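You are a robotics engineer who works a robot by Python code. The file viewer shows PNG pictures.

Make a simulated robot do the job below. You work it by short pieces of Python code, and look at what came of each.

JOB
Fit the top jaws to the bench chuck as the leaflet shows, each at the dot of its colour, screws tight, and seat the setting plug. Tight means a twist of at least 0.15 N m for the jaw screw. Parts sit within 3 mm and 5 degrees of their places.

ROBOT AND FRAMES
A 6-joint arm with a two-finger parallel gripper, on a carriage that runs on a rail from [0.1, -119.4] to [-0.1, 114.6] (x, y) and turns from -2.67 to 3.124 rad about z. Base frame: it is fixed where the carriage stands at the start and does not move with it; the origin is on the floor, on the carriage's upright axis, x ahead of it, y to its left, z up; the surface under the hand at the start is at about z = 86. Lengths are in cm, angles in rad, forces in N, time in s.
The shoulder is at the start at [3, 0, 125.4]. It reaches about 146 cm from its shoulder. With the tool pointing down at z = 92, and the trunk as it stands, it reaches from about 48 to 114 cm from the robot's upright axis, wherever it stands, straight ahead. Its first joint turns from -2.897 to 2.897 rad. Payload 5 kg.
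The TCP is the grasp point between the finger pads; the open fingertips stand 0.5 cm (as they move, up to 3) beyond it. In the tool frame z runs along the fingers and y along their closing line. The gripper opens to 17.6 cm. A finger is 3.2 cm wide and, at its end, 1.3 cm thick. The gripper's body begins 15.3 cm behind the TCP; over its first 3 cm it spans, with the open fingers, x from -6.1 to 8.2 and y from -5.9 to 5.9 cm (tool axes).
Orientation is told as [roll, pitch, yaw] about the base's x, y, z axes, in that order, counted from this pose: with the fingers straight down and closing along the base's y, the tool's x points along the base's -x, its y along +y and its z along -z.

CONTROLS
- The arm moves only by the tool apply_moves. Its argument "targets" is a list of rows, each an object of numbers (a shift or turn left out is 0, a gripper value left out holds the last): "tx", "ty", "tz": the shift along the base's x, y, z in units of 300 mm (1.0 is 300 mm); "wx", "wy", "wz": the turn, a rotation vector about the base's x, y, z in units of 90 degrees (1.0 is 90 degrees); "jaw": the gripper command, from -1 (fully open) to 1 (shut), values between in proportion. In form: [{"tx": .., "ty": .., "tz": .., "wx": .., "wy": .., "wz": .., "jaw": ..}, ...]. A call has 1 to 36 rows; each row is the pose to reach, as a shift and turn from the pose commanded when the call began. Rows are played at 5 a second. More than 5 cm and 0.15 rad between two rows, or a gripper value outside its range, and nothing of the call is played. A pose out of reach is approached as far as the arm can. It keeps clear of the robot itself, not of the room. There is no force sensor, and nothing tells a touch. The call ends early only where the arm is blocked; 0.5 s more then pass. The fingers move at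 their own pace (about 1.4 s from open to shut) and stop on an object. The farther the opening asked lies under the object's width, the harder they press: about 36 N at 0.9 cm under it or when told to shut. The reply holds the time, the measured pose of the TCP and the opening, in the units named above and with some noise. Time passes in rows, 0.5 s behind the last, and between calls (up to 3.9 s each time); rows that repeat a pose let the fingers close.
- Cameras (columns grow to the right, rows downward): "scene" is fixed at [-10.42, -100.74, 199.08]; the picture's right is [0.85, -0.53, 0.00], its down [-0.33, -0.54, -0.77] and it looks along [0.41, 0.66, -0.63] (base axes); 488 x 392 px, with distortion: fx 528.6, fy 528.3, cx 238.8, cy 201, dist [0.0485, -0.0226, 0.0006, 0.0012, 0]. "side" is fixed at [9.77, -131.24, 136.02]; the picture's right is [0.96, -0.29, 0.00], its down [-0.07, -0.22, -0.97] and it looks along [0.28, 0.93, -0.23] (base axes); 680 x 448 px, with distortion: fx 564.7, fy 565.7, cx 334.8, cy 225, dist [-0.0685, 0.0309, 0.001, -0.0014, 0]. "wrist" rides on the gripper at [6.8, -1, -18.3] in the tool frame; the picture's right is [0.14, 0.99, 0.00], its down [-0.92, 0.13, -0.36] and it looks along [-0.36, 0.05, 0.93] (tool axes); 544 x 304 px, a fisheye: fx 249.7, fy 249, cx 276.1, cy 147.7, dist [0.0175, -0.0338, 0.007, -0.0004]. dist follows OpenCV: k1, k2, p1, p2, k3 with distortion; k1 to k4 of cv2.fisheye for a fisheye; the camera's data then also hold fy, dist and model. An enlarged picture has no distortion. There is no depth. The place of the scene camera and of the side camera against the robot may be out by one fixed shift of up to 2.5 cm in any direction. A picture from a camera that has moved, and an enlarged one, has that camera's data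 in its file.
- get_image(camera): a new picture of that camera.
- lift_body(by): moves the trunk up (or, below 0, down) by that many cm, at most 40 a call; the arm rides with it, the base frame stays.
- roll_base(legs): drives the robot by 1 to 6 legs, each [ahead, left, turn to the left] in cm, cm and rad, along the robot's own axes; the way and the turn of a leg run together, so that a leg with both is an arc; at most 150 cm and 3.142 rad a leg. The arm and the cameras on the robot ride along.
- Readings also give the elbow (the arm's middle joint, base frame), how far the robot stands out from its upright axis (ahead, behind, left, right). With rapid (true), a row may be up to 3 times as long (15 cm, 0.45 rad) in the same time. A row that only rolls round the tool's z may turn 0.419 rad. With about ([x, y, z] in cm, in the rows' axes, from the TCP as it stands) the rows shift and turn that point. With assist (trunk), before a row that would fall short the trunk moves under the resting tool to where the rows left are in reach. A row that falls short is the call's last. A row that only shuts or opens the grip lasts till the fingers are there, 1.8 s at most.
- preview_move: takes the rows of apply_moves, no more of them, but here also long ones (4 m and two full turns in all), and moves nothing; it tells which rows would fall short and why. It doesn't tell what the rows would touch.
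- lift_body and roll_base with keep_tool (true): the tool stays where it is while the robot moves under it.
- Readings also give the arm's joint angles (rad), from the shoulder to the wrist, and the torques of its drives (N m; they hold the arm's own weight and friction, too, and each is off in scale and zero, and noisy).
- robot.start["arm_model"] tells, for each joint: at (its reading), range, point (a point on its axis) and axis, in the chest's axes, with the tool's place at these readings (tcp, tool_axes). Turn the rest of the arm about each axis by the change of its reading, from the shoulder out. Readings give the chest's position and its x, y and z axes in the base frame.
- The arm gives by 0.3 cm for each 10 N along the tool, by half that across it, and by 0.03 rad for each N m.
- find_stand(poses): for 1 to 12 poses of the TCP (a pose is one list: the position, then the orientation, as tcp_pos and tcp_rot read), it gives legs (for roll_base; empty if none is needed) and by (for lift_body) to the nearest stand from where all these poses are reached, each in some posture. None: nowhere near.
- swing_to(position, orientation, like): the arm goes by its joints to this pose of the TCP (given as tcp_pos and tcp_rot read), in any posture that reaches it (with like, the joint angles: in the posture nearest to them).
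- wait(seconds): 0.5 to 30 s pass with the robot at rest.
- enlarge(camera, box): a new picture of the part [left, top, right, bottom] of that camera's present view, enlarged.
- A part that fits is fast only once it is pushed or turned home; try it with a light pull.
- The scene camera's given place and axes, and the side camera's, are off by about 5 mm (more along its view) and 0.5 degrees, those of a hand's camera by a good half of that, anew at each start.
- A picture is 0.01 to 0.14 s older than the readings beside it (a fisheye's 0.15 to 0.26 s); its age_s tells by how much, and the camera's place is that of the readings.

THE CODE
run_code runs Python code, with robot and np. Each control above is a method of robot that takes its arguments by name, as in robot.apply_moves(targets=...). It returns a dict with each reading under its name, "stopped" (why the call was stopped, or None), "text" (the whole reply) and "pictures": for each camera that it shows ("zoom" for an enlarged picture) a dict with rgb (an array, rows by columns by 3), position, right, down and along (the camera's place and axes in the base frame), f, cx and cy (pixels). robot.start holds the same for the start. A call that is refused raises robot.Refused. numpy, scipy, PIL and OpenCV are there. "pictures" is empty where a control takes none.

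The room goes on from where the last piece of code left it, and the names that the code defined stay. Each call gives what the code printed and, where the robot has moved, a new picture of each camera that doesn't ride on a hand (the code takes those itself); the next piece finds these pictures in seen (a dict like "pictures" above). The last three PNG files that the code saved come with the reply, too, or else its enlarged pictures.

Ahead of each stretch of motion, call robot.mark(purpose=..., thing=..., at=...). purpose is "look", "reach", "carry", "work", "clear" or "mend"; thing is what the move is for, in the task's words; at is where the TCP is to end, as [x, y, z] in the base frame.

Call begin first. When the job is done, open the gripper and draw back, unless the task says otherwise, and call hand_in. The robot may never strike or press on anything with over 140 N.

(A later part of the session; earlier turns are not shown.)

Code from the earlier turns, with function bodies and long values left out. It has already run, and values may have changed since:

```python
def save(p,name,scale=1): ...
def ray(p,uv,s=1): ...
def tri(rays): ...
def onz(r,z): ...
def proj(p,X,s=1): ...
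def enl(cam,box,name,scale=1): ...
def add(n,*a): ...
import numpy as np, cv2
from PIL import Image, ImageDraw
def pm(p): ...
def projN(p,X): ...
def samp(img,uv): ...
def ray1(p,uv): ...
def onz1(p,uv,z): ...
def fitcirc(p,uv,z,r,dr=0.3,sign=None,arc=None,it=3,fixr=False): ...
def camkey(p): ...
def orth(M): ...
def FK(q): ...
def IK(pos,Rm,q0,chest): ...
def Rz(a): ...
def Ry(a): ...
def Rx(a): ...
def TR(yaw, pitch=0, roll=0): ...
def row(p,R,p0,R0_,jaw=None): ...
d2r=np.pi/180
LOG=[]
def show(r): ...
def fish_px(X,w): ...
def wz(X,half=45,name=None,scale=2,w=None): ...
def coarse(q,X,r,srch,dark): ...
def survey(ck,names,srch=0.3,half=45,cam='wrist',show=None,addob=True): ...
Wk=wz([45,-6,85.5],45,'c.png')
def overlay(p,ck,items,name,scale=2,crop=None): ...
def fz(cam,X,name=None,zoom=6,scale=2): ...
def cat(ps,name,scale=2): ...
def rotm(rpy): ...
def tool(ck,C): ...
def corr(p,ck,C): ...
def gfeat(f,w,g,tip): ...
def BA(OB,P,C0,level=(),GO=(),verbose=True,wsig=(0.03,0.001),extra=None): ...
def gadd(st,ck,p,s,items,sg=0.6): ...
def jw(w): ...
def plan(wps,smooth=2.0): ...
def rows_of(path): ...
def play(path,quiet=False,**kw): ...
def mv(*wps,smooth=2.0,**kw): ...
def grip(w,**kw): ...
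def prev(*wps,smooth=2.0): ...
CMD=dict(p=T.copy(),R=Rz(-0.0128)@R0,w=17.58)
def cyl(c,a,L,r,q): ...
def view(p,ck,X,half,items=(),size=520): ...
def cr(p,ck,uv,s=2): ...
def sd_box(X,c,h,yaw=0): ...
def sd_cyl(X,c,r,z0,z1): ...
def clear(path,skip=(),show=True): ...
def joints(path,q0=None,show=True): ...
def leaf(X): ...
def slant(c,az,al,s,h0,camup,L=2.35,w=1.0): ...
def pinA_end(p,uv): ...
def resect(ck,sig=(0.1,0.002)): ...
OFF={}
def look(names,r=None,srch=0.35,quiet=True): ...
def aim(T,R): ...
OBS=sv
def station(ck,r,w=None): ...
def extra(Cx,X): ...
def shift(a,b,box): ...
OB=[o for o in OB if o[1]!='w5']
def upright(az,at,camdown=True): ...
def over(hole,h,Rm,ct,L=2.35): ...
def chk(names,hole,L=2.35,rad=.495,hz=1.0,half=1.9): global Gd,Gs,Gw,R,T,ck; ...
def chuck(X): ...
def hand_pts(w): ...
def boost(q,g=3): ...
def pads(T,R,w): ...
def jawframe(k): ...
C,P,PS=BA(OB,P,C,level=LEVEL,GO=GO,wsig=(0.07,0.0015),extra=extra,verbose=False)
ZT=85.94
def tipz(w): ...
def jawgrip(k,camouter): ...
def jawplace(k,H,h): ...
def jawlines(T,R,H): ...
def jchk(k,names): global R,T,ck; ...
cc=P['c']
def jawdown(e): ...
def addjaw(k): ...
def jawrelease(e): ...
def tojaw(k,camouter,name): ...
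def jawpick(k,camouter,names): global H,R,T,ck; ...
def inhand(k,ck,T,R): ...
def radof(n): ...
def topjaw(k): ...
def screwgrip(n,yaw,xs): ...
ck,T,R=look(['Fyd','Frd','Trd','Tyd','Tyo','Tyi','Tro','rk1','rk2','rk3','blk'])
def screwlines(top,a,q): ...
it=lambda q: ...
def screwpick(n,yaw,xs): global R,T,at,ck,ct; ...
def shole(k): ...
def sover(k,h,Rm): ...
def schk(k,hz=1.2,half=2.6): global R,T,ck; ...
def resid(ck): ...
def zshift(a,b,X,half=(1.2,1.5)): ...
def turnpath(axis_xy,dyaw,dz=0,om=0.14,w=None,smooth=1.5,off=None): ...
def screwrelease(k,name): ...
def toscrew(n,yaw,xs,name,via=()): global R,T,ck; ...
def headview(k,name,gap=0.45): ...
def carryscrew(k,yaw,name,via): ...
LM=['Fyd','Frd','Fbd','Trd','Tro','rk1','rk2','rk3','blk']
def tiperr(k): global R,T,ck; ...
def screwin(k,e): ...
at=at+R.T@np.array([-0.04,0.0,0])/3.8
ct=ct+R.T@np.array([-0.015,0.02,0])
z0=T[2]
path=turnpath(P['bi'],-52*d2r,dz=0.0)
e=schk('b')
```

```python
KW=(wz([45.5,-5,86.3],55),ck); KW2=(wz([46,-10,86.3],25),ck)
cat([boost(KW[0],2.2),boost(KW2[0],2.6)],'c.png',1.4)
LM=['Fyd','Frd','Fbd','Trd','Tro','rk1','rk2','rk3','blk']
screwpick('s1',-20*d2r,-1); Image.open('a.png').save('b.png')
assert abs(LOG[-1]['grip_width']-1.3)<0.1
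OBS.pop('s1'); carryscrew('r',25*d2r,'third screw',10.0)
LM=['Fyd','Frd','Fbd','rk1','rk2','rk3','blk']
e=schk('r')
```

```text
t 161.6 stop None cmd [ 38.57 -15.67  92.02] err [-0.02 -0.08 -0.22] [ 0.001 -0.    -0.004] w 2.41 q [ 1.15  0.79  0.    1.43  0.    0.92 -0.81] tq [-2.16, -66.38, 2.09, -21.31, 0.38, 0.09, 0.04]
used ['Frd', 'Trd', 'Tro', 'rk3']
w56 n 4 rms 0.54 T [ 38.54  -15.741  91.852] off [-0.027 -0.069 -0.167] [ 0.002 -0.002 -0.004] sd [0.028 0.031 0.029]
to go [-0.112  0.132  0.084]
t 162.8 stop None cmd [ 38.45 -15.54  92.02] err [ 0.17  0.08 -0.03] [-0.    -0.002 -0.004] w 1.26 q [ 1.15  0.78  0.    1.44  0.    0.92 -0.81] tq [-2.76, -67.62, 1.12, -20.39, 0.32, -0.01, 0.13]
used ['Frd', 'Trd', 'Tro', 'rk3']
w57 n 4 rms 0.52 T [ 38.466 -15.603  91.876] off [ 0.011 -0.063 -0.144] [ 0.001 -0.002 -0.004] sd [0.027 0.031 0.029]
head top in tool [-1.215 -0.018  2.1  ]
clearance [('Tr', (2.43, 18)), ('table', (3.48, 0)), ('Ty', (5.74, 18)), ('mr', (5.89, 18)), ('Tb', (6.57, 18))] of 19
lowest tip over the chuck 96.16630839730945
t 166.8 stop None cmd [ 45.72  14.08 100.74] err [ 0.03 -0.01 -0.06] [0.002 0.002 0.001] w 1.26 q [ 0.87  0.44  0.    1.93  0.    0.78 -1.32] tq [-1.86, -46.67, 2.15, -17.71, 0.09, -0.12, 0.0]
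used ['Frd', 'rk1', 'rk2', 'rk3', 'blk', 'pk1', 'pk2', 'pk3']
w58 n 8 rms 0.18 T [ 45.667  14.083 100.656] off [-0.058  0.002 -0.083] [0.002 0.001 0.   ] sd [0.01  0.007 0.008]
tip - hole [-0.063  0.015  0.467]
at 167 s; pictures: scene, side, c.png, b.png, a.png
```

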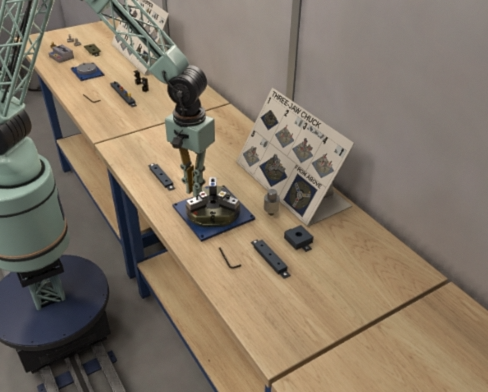

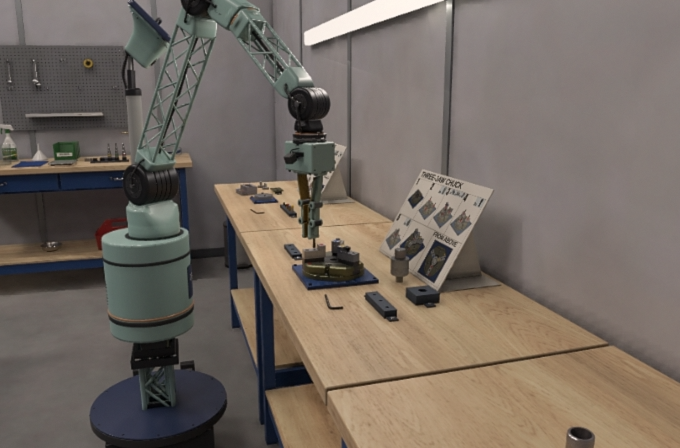

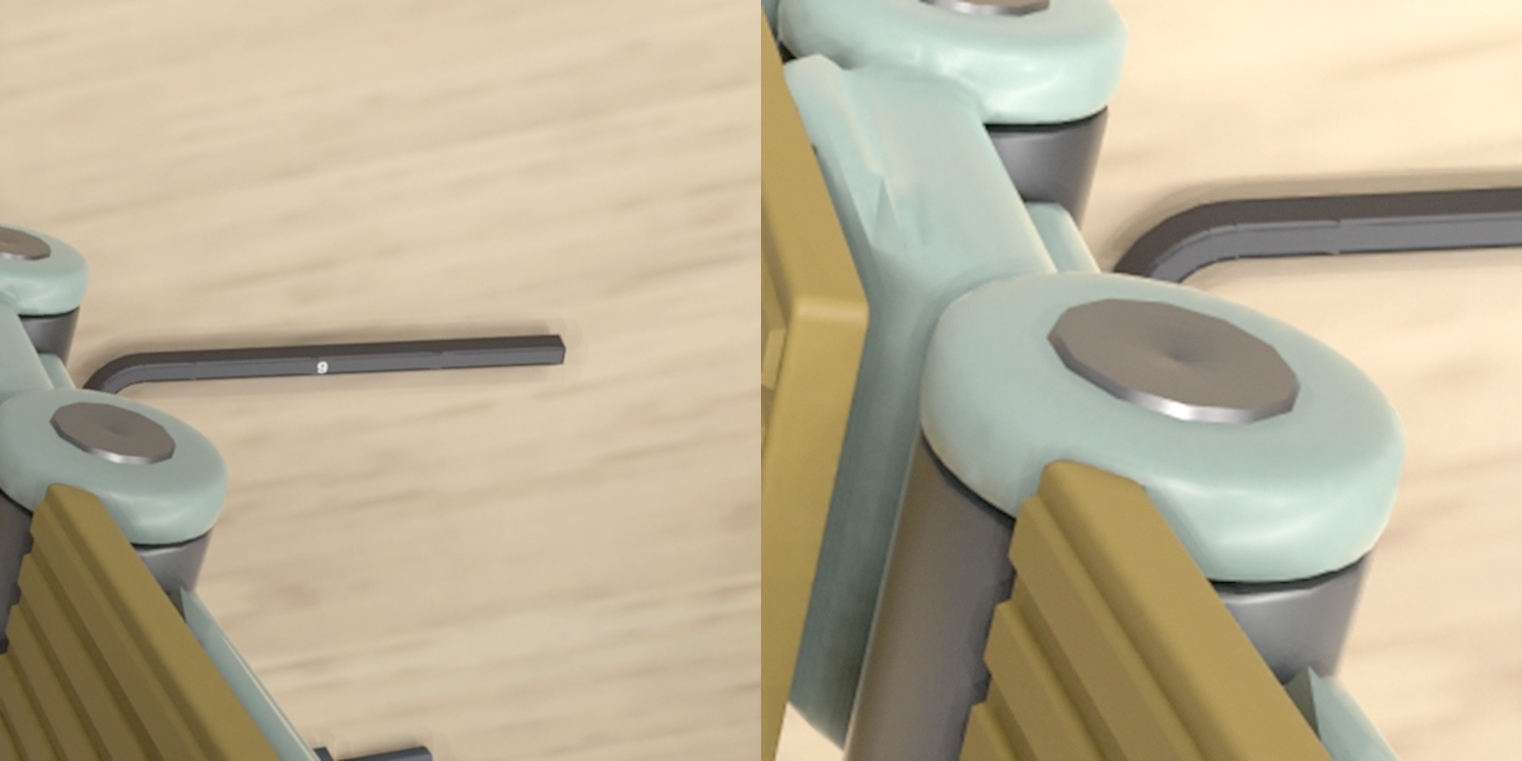

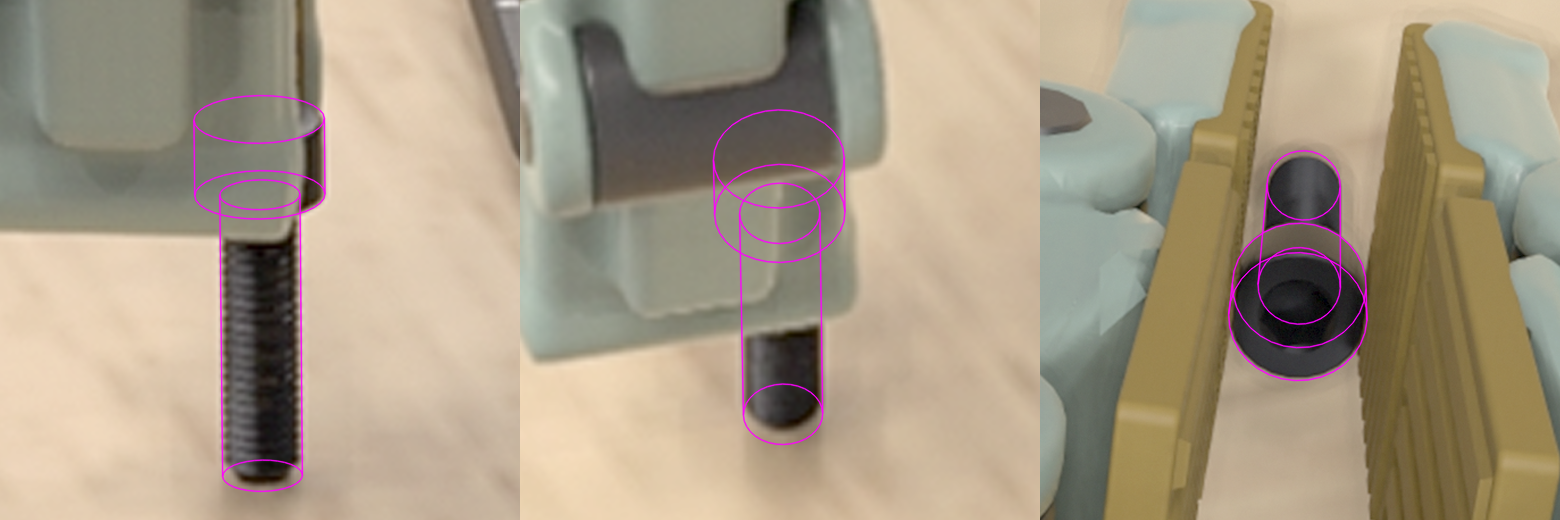

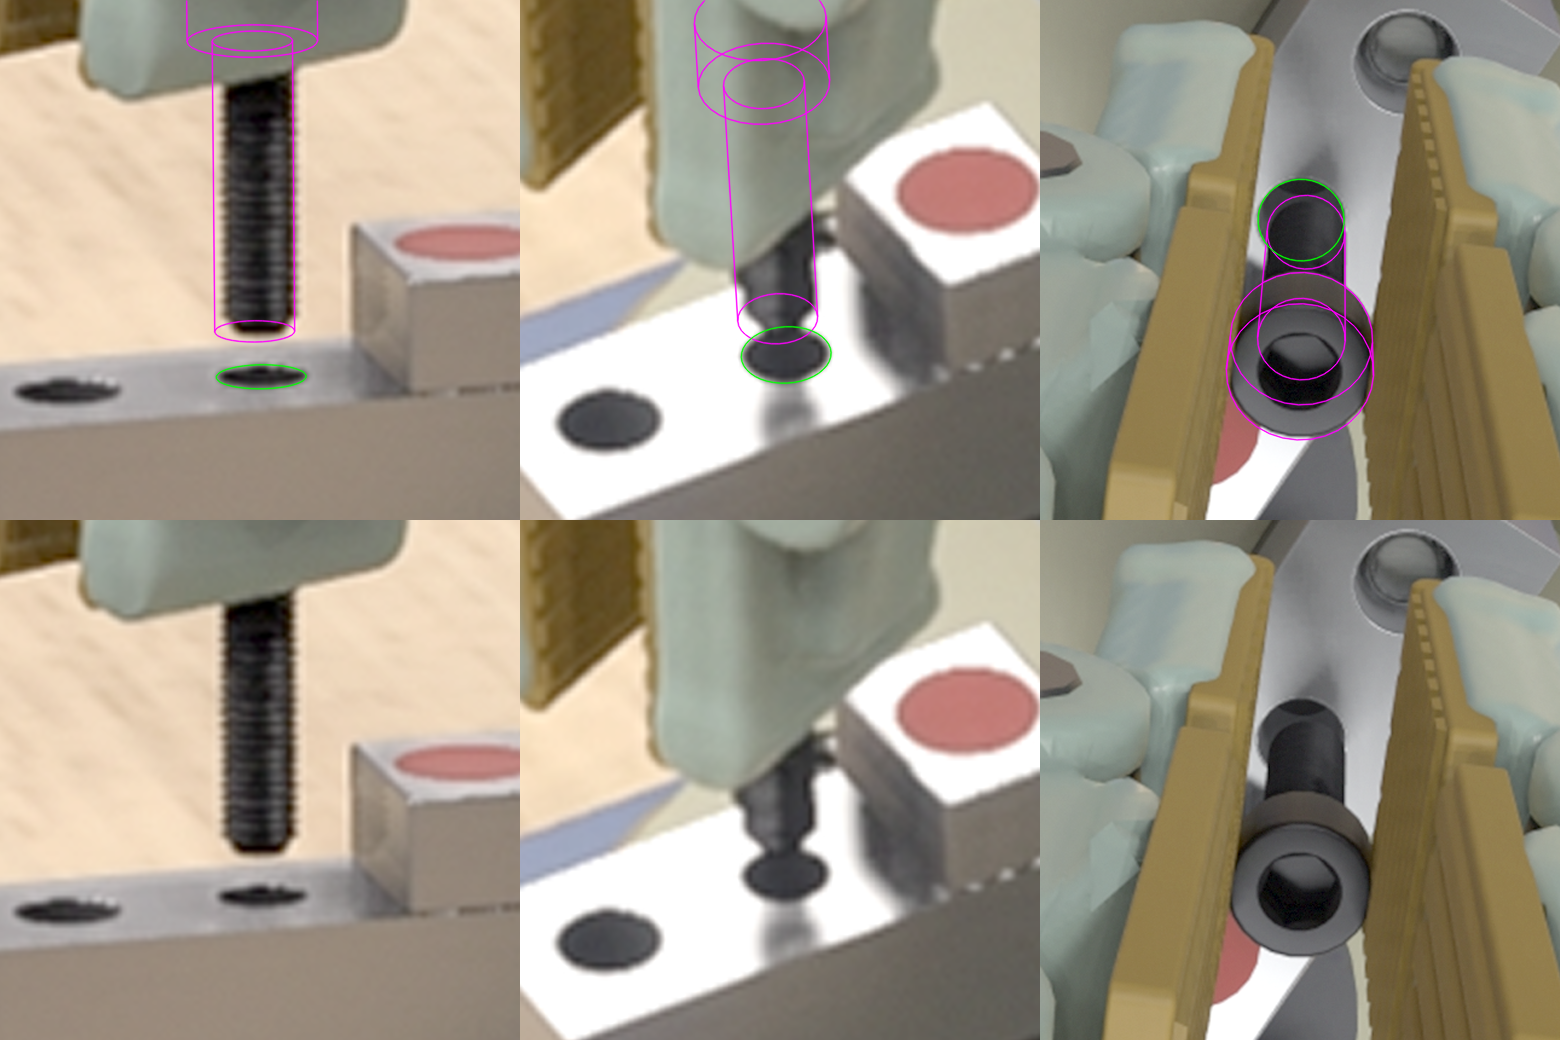

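```python
ct=ct+R.T@np.array([0.035,0,0.0]); e=e+[0.035,0,0]
lat=-e*[0.8,0.8,0]; p0=CMD['p'].copy()
r=mv(dict(p=p0+lat+[0,0,-0.3],v=0.25),dict(p=p0+lat+[0,0,-1.1],v=0.25),dict(p=p0+lat+[0,0,-e[2]-2.0],v=0.45),dict(n=0.4),smooth=1.2); e=tiperr('r')
assert e[2]<-1.8
lat=-e*[0.7,0.7,0]; p0=CMD['p'].copy()
r=mv(dict(p=p0+lat+[0,0,-0.1],n=1),dict(p=p0+lat+[0,0,-e[2]-2.5-0.28],v=0.2),dict(n=0.5),smooth=1); e=tiperr('r')
assert e[2]<-2.4
robot.mark(purpose='work',thing='third screw',at=[float(x) for x in CMD['p']])
z0=T[2]
path=turnpath(P['ri'],-52*d2r,dz=0.0); r=play(path)
e=schk('r'); print('dz',T[2]-z0)
```

```text
t 169.0 stop None cmd [45.75 14.07 98.27] err [ 0.09  0.08 -0.25] [0.002 0.002 0.001] w 1.26 q [ 0.87  0.46  0.    1.95  0.    0.73 -1.32] tq [-1.12, -48.33, 2.05, -17.04, 0.49, -0.02, -0.03]
used ['Frd', 'rk1', 'rk2', 'rk3', 'blk', 'pk1', 'pk2', 'pk3']
w59 n 8 rms 0.18 T [45.816 14.064 98.099] off [ 0.069 -0.004 -0.173] [ 0.003  0.002 -0.   ] sd [0.008 0.006 0.008]
tip - hole [ 0.117 -0.002 -2.091]
t 170.3 stop None cmd [45.67 14.07 97.58] err [ 0.04 -0.07  0.09] [ 0.002 -0.004  0.001] w 1.26 q [ 0.87  0.47  0.    1.96  0.    0.72 -1.32] tq [-1.96, -40.4, 1.62, -13.47, 0.71, -0.04, -0.05]
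used ['Frd', 'Fbd', 'rk1', 'rk2', 'rk3', 'blk', 'pk1', 'pk2', 'pk3']
w60 n 9 rms 0.32 T [45.68  14.087 97.665] off [0.015 0.017 0.083] [ 0.001 -0.002 -0.001] sd [0.007 0.006 0.007]
tip - hole [ 0.005  0.009 -2.52 ]
t 172.2 stop None cmd [45.71 15.18 97.58] err [-0.06 -0.01  0.01] [-0.     0.001  0.002] w 1.16 q [ 0.86  0.46  0.    1.98 -0.    0.71 -0.4 ] tq [-2.16, -43.42, 2.02, -13.08, 0.68, 0.31, -0.21]
used ['Fbd']
w61 n 1 rms 0.07 T [45.563 15.342 97.689] off [-0.15   0.163  0.106] [0.001 0.003 0.001] sd [0.061 0.03  0.091]
tip - hole [-0.196  0.181 -2.504]
dz 0.023716711397483436
at 172 s; pictures: scene, side, a.png
```

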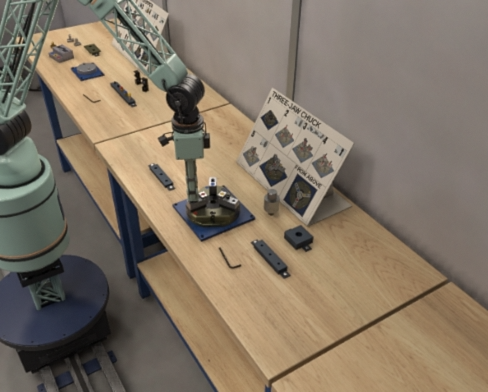

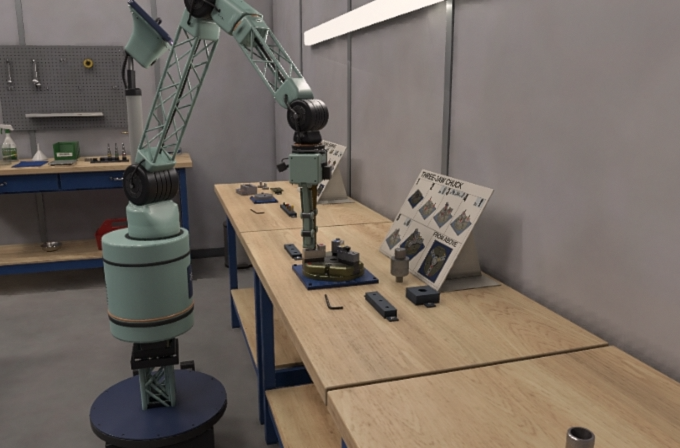

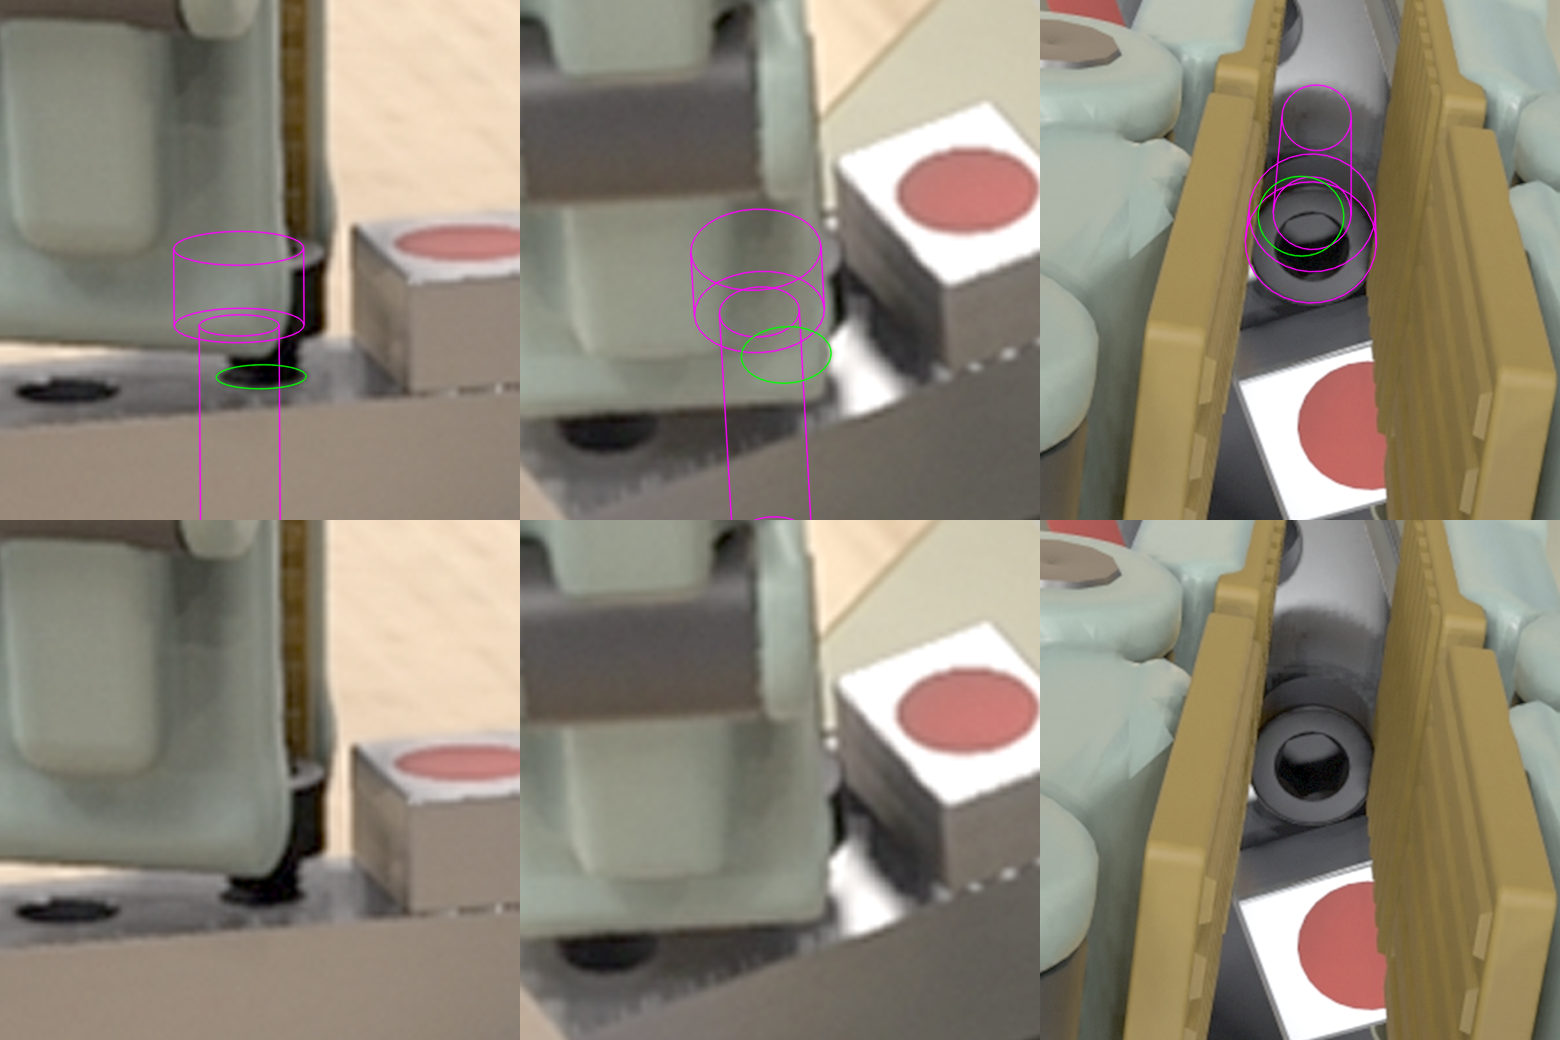

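```python
OB=[o for o in OB if o[1]!=ck]; OFF['p']=np.array([0.0,0.02,-0.1]); OFF['R']=np.eye(3)
screwrelease('r','third screw')
ck,T,R=look(LM+['pk1','pk2','pk3','Tro','Trd'])
ZK=86.25
Ks=fz('scene',[46,-6,86.3]); Kd=fz('side',[46,-6,86.3]); Kw=wz([46,-6,86.3],40)
el=onz(cr(Wk,'w1',(838,689)),ZK); es=onz(cr(Wk,'w1',(507,711)),ZK); m=onz(cr(Wk,'w1',(661,636)),ZK+.3); print(el,es,m)
def keylines(Kc,ul,us,Ll,Ls,rb=0.75):
    """Kc: corner of the centre lines; ul, us: unit vectors along the long and the short leg"""
    n=np.cross(ul,us); o=[]; th=np.linspace(0,np.pi/2,9); ends=[[],[]]
    for a in np.arange(6)*np.pi/3:
        i,h=0.346*np.cos(a),0.346*np.sin(a)
        pts=[Kc+ul*Ll+us*i+n*h]+[Kc+(ul+us)*rb-(rb-i)*(us*np.cos(t)+ul*np.sin(t))+n*h for t in th]+[Kc+us*Ls+ul*i+n*h]
        o.append(pts); ends[0].append(pts[0]); ends[1].append(pts[-1])
    return o+[e_+[e_[0]] for e_ in ends]
ul=(el-m)*[1,1,0]; ul/=np.linalg.norm(ul); us=np.array([ul[1],-ul[0],0]); Kc=el-ul*((el-es)@ul); Ll=(el-Kc)@ul; Ls=(es-Kc)@us; print(Kc,np.degrees(np.arctan2(ul[1],ul[0])),Ll,Ls,(m-Kc)@ul)
def keyview(V,name,X=None,half=6,size=760):
    X=Kc+ul*4.2+us if X is None else X
    cat([view(boost(p,2.4),k,X,half,lambda q:keylines(Kc,ul,us,Ll,Ls),size=size) for p,k in V],name,1)
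keyview(((Wk,'w1'),KW),'a.png'); keyview(((Ks,'scene'),(Kd,'side')),'b.png',half=5); cat([view(boost(Kd,2.6),'side',Kc+us*2,2.5,size=760),view(boost(Kw,2.4),ck,Kc+ul*4.2+us,6,size=760)],'c.png',1)
```

```text
t 173.6 stop None cmd [45.71 15.18 97.83] err [ 0.07  0.11 -0.07] [-0.002  0.003  0.001] w 2.39 q [ 0.86  0.46  0.    1.98 -0.    0.71 -0.4 ] tq [-3.63, -46.44, 2.51, -15.62, 0.05, -0.05, -0.06]
used ['Tro', 'Fbd', 'rk2', 'rk3', 'pk1', 'pk2', 'pk3', 'Trd']
w62 n 8 rms 0.6 T [45.756 15.274 97.735] off [ 0.042  0.095 -0.098] [ 0.     0.003 -0.001] sd [0.005 0.004 0.006]
[45.866 -0.781 86.25 ] [ 47.639 -10.396  86.25 ] [45.149 -5.494 86.55 ]
[44.477 -9.915 86.25 ] 81.35477366504331 9.239246994951404 3.1980698111062438 4.471458149800272
at 174 s; pictures: scene, side, a.png, b.png, c.png
```

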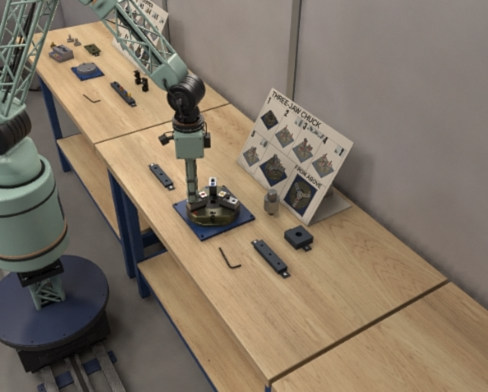

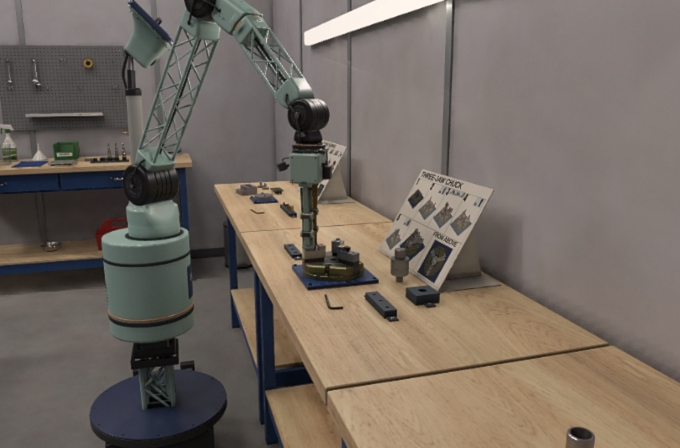

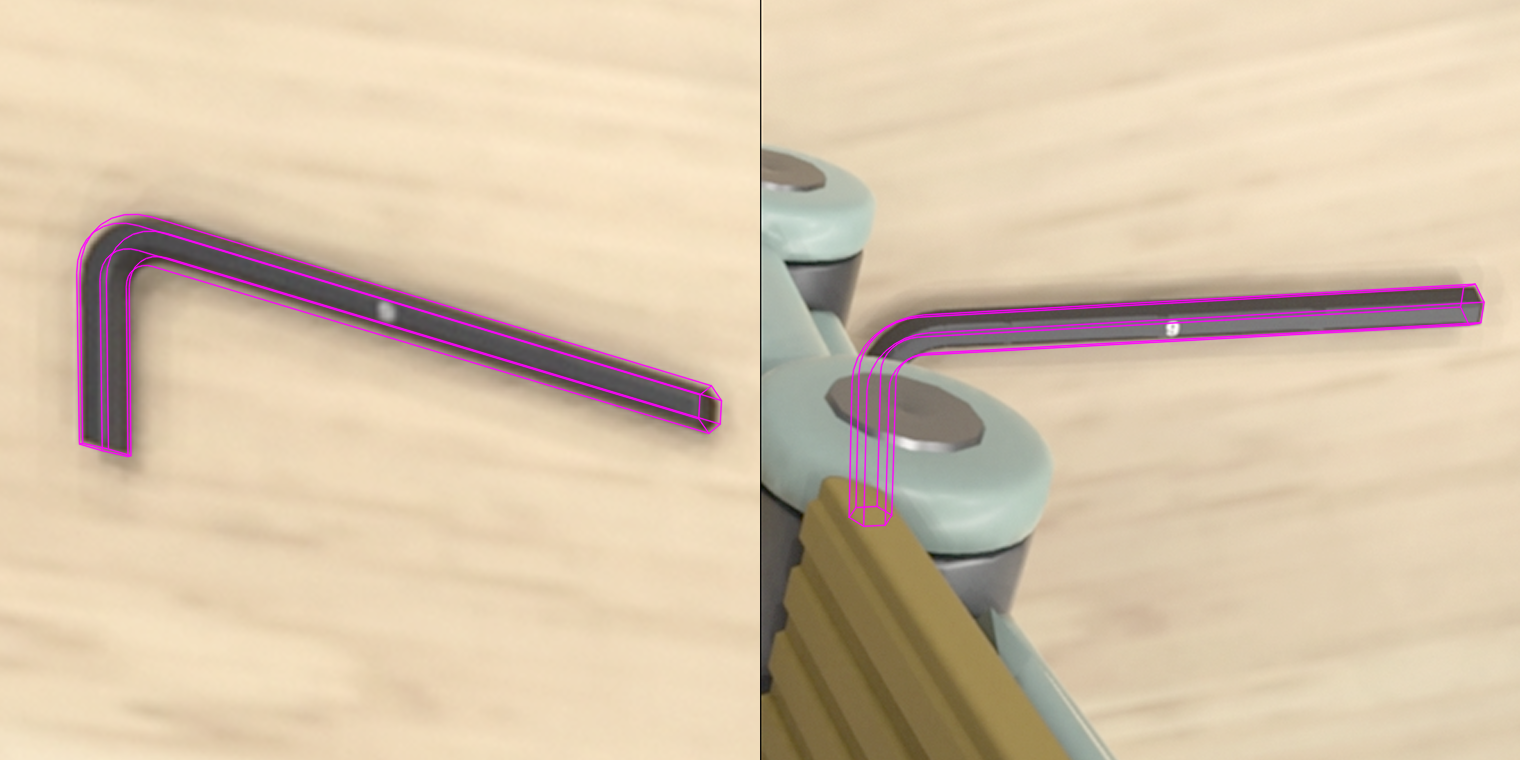

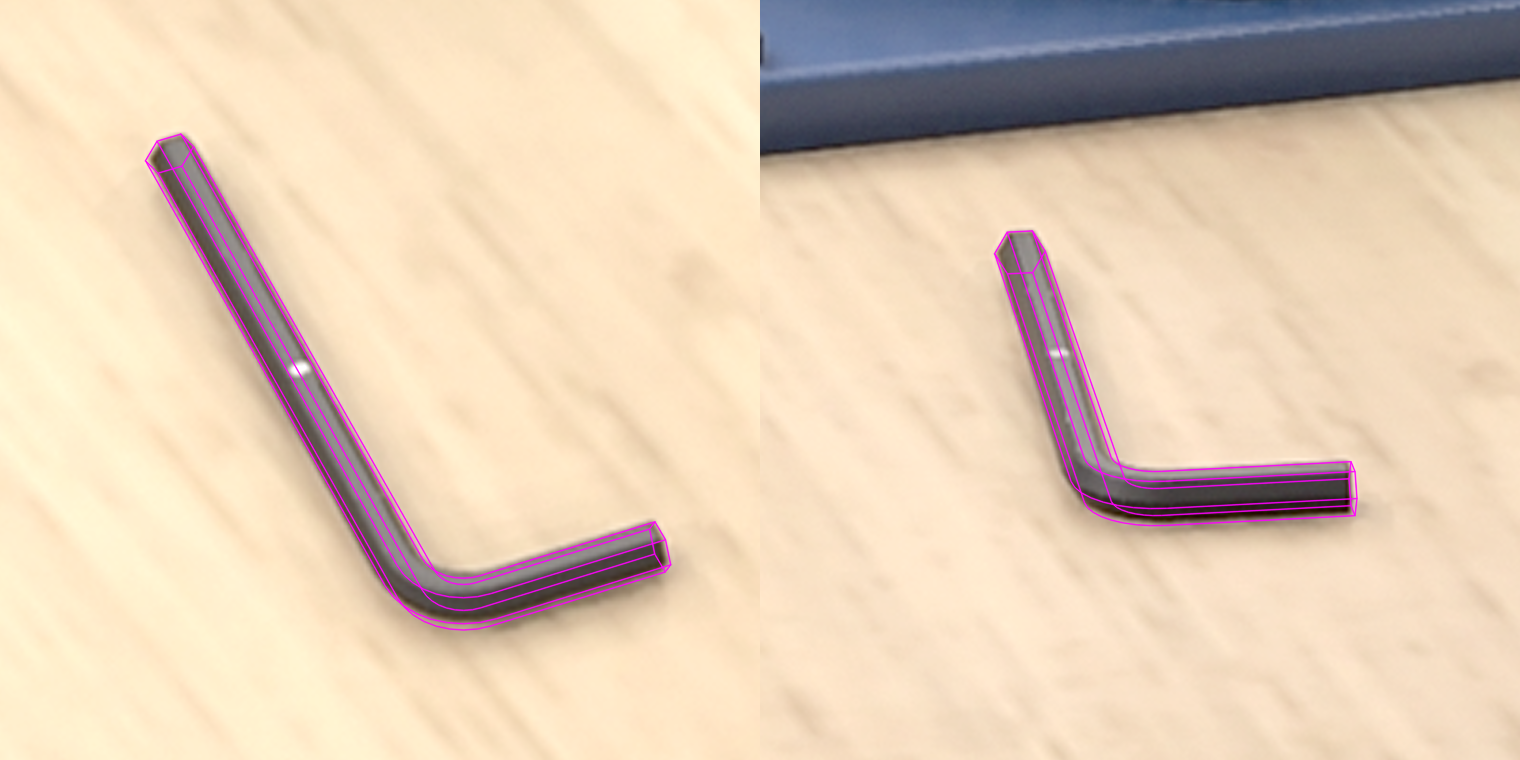

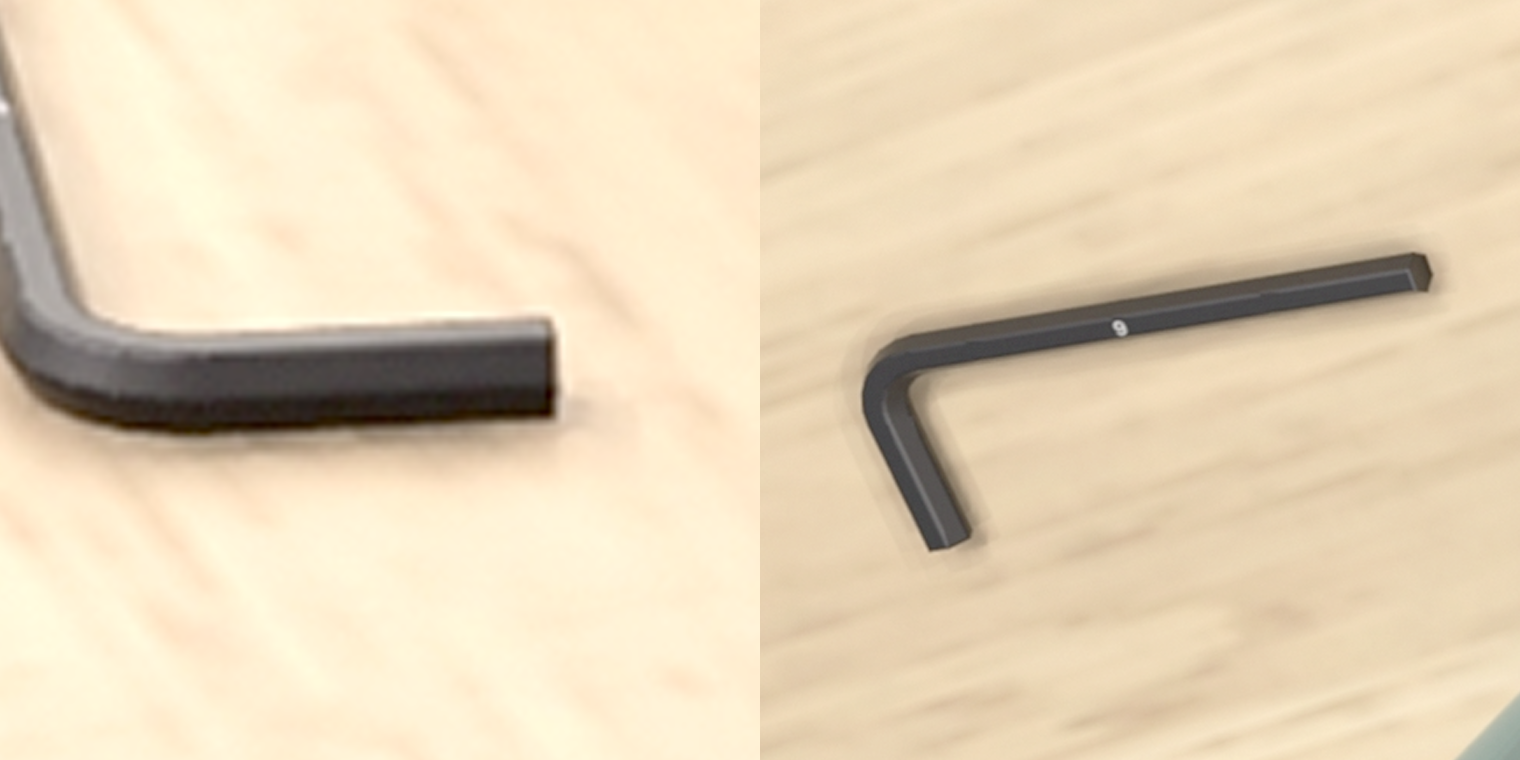

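```python
ZK=86.26; Kc[2]=ZK; Kc=Kc+ul*0.03; Ll=9.2; Ls=3.17; KEY0=(Kc.copy(),ul.copy(),us.copy())
azK=np.arctan2(ul[1],ul[0])
def keyslant(al,s,h0,camup=True,Kc_=None):
    Kp=(Kc if Kc_ is None else Kc_)+ul*s; Kp[2]=ZT+h0; R=TR(azK,al,np.pi if camup else 0)
    return Kp-R@np.array([-1.58 if camup else 1.58,0,2.82]),R
def keysd(X):
    A=sd_box(X,Kc+ul*4.6,np.array([4.6,.35,.3]),azK); B=sd_box(X,Kc+us*1.5,np.array([.35,1.7,.3]),azK); return B
OBS['keyshort']=keysd
for al in(45,50,55):
    Tq,Rq=keyslant(al*d2r,3.4,0.03); print(al,Tq); clear([(Tq,Rq,1.7)]); Q=joints([(Tq,Rq,1)],q0=[1.1,1.2,0,.8,0,1.9,.3])
    print(robot.preview_move(targets=[row(Tq,Rq,CMD['p'],CMD['R'])])['text'])
ob=[o for o in OB if o[0]=='rk1' and o[1] in('w47','w48','w49','w42','w43')]; print([o[1] for o in ob])
ob2=[o for o in OB if o[0]=='rk3' and o[1] in('w47','w48','w49')]
cat([view(boost(o[2],4),o[1],P[o[0]],0.8,[(P[o[0]],.42),(P[o[0]]-[0,0,1.0],.42),(P[o[0]]-[0,0,1.5],.42)],size=400) for o in ob[-2:]+ob2[:2]],'a.png',1)
```

```text
45 [44.861 -7.391 89.081]
clearance [('table', (0.02, 0)), ('keyshort', (1.56, 0)), ('rack', (6.51, 0)), ('plate', (8.44, 0)), ('chuck', (10.96, 0))] of 1
q end [1.18 1.13 0.   0.93 0.37 1.78 0.47] min [1.18 1.13 0.   0.93 0.37 1.78 0.47] max [1.18 1.13 0.   0.93 0.37 1.78 0.47] step 
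every row is in reach
50 [44.821 -7.656 88.993]
clearance [('table', (0.01, 0)), ('keyshort', (1.29, 0)), ('rack', (6.51, 0)), ('plate', (8.67, 0)), ('chuck', (11.16, 0))] of 1
q end [1.19 1.2  0.   0.83 0.41 1.89 0.49] min [1.19 1.2  0.   0.83 0.41 1.89 0.49] max [1.19 1.2  0.   0.83 0.41 1.89 0.49] step 
every row is in reach
55 [44.782 -7.912 88.882]
clearance [('table', (0.01, 0)), ('keyshort', (1.02, 0)), ('rack', (6.51, 0)), ('plate', (8.91, 0)), ('chuck', (11.38, 0))] of 1
q end [1.2  1.26 0.   0.73 0.45 2.01 0.51] min [1.2  1.26 0.   0.73 0.45 2.01 0.51] max [1.2  1.26 0.   0.73 0.45 2.01 0.51] step 
every row is in reach
['w42', 'w43', 'w47', 'w48', 'w49']
at 174 s; pictures: scene, side, a.png
```

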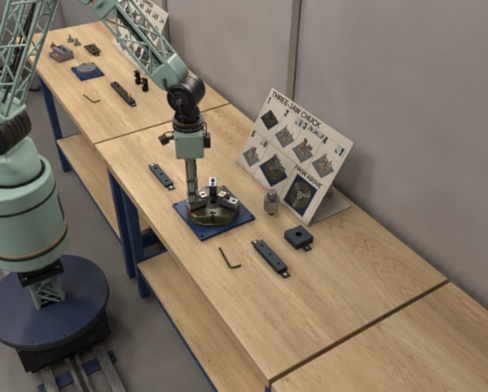

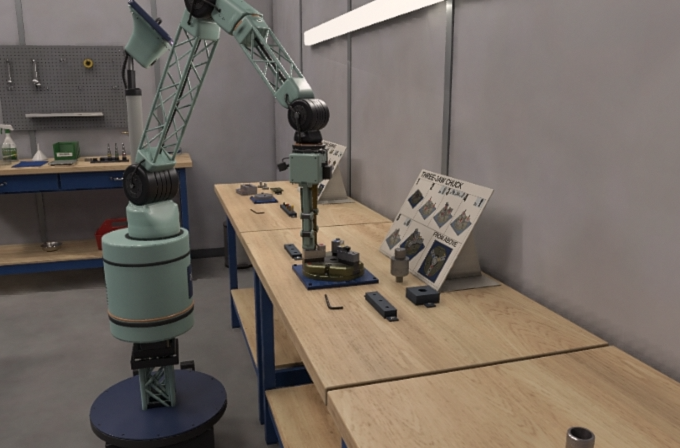

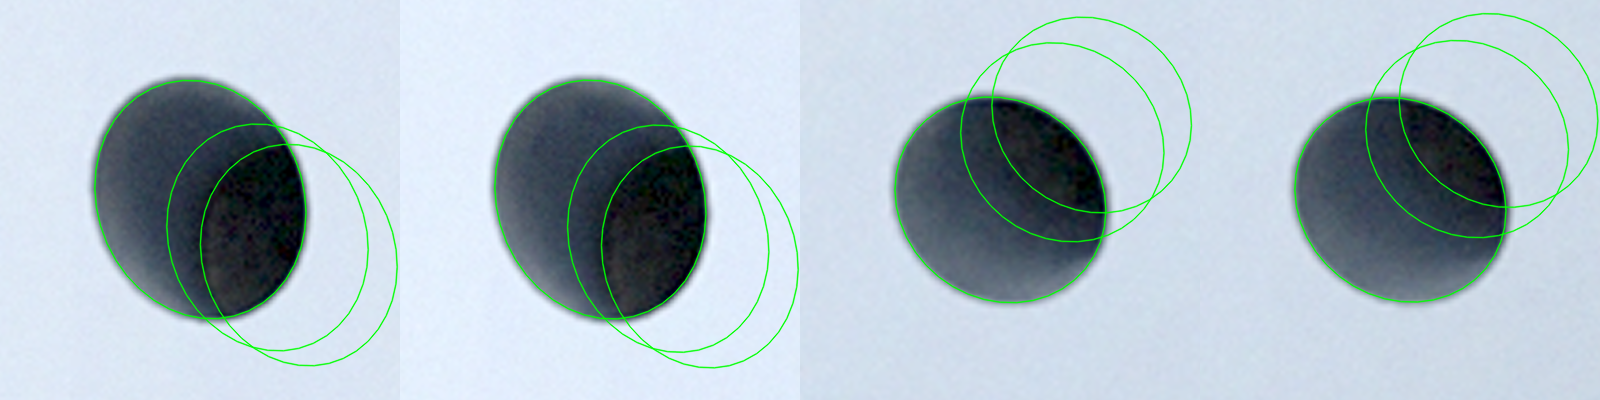

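```python
alK=46*d2r; sK=3.4
TK,RK=keyslant(alK,sK,0.03)
ktK=dict(c=RK.T@(Kc-TK),l=RK.T@ul,s=RK.T@us)
RI=upright(azK-np.pi,ktK['l']); TI=P['rk1']+[0,0,-1.4]-RI@(ktK['c']+ktK['l']*Ll); print(TI,RI@ktK['s']); clear([(TI,RI,.7)],skip=('keyshort',))
robot.mark(purpose='reach',thing='hex key',at=[float(x) for x in TK]); p0=CMD['p'].copy()
wp=[dict(p=p0+[0,0,1.5],v=1),dict(p=p0+[0,0,3.4],v=2),dict(p=[44.5,0,100],R=TR(-70*d2r,-20*d2r),w=1.9,v=3.2),dict(p=TK+[0,0,5],R=RK,v=2.2,om=0.11),dict(p=TK+[0,0,1.5],v=0.9),dict(n=1.5)]
path=plan(wp,3); clear(path); Q=joints(path); prev(*wp,smooth=3)
sv=dict(CMD); CMD.update(p=TK,R=RK,w=.7)
pth=plan([dict(p=TK+[0,0,5],v=2),dict(p=TK+[4,0,13],R=TR(azK-np.pi,0)),dict(p=TI+[0,0,3],R=RI)],3); clear(pth,skip=('keyshort',)); joints(pth,q0=Q[-1]); CMD.update(sv)
r=play(path)
ck,T,R=look(['Frd','Fyd','Trd','Tyd','rk1','rk2','rk3','blk','Tyo','Tro'])
X=Kc+ul*sK; V=((fz('side',X),'side'),(fz('scene',X),'scene'),(wz(X,40),ck))
cat([view(boost(p,2.2),k,X+[0,0,.5],3.5,lambda q:keylines(Kc,ul,us,Ll,Ls,.9)+pads(T,R,2.0)) for p,k in V],'a.png',1)
headview('r','b.png')
```

```text
[56.911 -5.259 93.192] [ 0.989 -0.15   0.   ]
clearance [('rack', (2.21, 0)), ('Ty', (2.94, 0)), ('Tb', (3.48, 0)), ('Sy', (3.65, 0)), ('table', (4.11, 0))] of 1
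clearance [('Tr', (0.21, 0)), ('Sr', (0.54, 0)), ('table', (1.52, 23)), ('keyshort', (2.75, 22)), ('mr', (3.18, 0))] of 24
q end [1.18 1.13 0.   0.9  0.38 1.82 0.48] min [ 0.86  0.44  0.    0.9  -0.    0.72 -0.4 ] max [1.18 1.13 0.   1.97 0.38 1.84 0.49] step [0.03 0.06 0.   0.09 0.05 0.09 0.09]
24 rows: every row is in reach
clearance [('table', (0.4, 0)), ('rack', (5.21, 17)), ('Ty', (5.58, 17)), ('Tb', (5.88, 17)), ('Sy', (6.33, 17))] of 18
q end [ 0.69  0.67  0.    1.84 -1.35  0.65  2.16] min [ 0.69  0.62  0.    0.91 -1.35  0.58  0.48] max [1.18 1.14 0.   1.84 0.38 1.82 2.16] step [0.05 0.07 0.   0.09 0.3  0.14 0.32]
t 178.5 stop None cmd [44.85 -7.44 90.57] err [ 0.03  0.01 -0.02] [ 0.003 -0.    -0.003] w 1.99 q [1.18 1.13 0.   0.91 0.38 1.82 0.48] tq [-2.63, -77.45, 3.04, -18.33, 1.73, 2.41, -0.05]
used ['Frd', 'Tyo', 'rk1', 'rk2', 'rk3', 'blk']
w63 n 6 rms 1.38 T [44.944 -7.502 90.458] off [ 0.092 -0.058 -0.107] [ 0.006 -0.002 -0.001] sd [0.009 0.008 0.018]
at 179 s; pictures: scene, side, a.png, b.png
```

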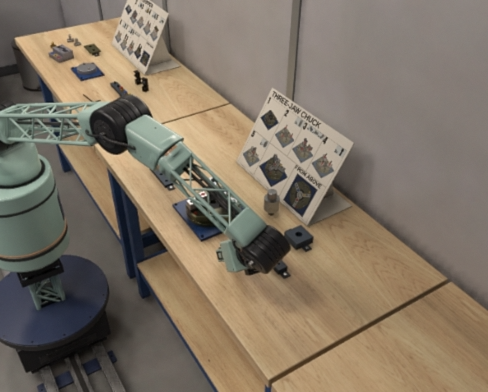

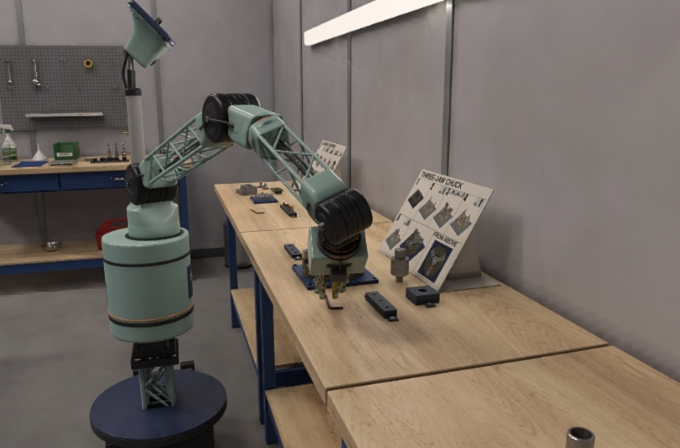

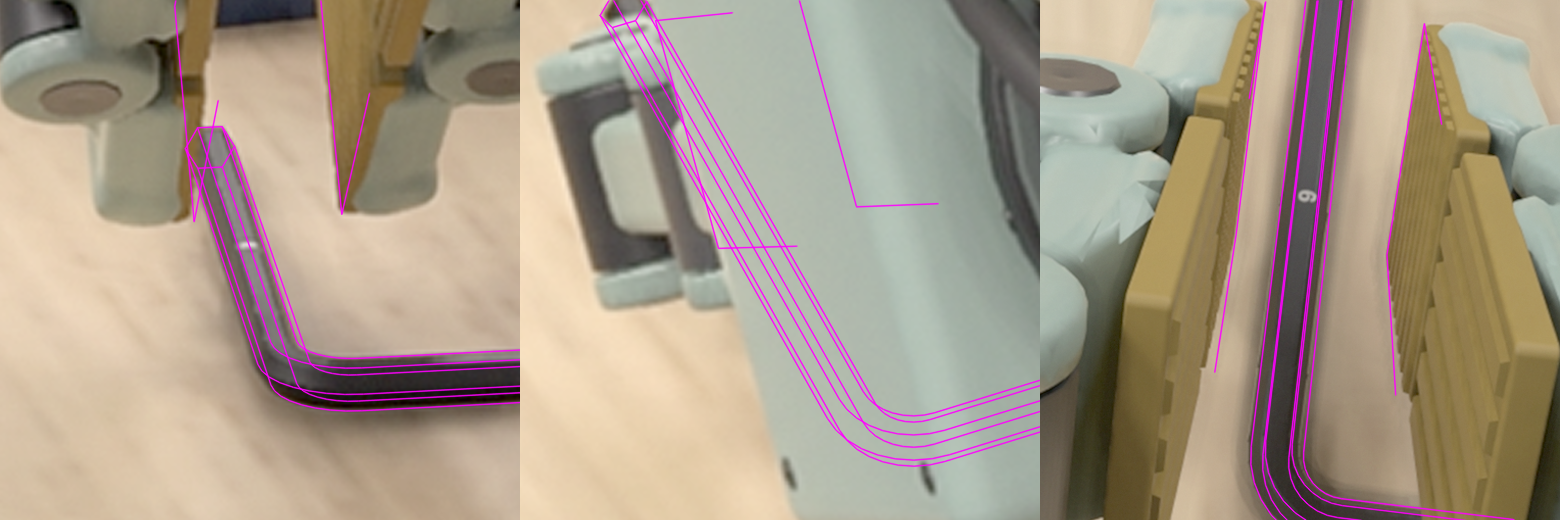

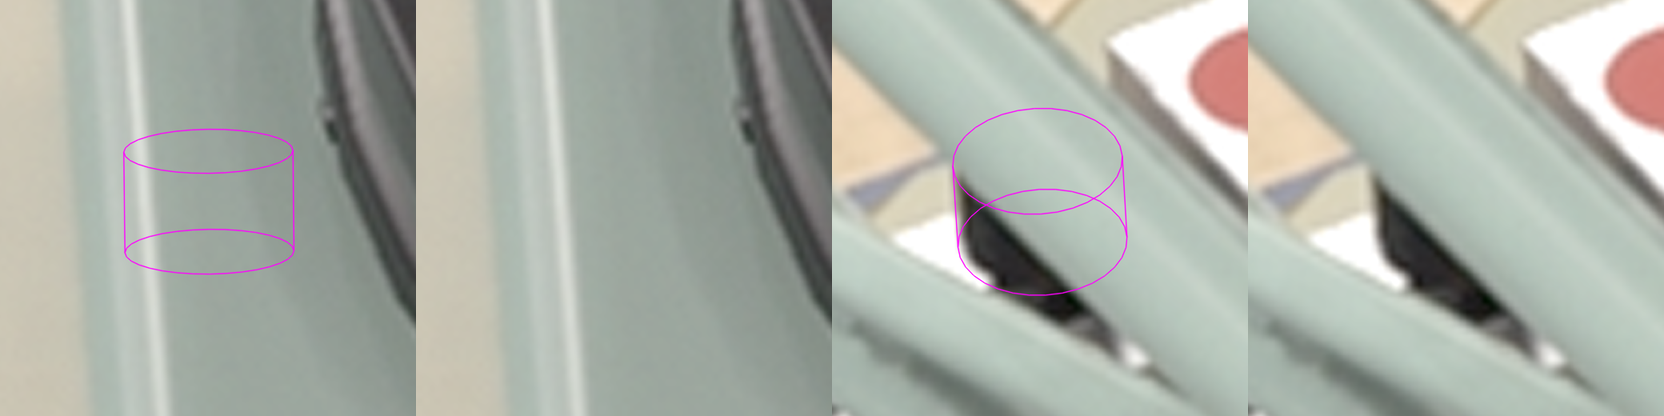

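```python
s=robot.get_image(camera='scene')['pictures']['scene']; d=robot.get_image(camera='side')['pictures']['side']; w=robot.get_image(camera='wrist')['pictures']['wrist']
cat([s],'a.png',2); cat([d],'b.png',1.5); cat([w],'c.png',2)
print(OBS.keys()); print(P.keys()); print(Kc,ul,us,Ll,Ls,azK,alK,sK)
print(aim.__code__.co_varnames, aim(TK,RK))
```

```text
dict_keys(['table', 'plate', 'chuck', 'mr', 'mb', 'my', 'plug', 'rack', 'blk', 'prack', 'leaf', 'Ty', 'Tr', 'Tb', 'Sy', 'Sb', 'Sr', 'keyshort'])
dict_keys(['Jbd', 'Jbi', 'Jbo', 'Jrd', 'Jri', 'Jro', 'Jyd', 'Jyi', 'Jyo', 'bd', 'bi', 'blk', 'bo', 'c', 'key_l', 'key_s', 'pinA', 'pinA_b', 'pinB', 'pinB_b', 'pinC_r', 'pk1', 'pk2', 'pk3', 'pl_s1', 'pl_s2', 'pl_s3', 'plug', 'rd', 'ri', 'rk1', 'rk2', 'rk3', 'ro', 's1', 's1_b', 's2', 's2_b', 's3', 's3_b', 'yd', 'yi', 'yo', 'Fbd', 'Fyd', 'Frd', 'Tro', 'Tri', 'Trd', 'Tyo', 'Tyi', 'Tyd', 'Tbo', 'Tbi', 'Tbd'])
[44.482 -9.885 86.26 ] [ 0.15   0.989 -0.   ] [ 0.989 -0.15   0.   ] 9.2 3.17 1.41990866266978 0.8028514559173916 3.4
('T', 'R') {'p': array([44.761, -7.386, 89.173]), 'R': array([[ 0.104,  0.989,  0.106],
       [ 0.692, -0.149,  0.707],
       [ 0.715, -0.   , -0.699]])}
at 179 s; pictures: a.png, b.png, c.png
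```

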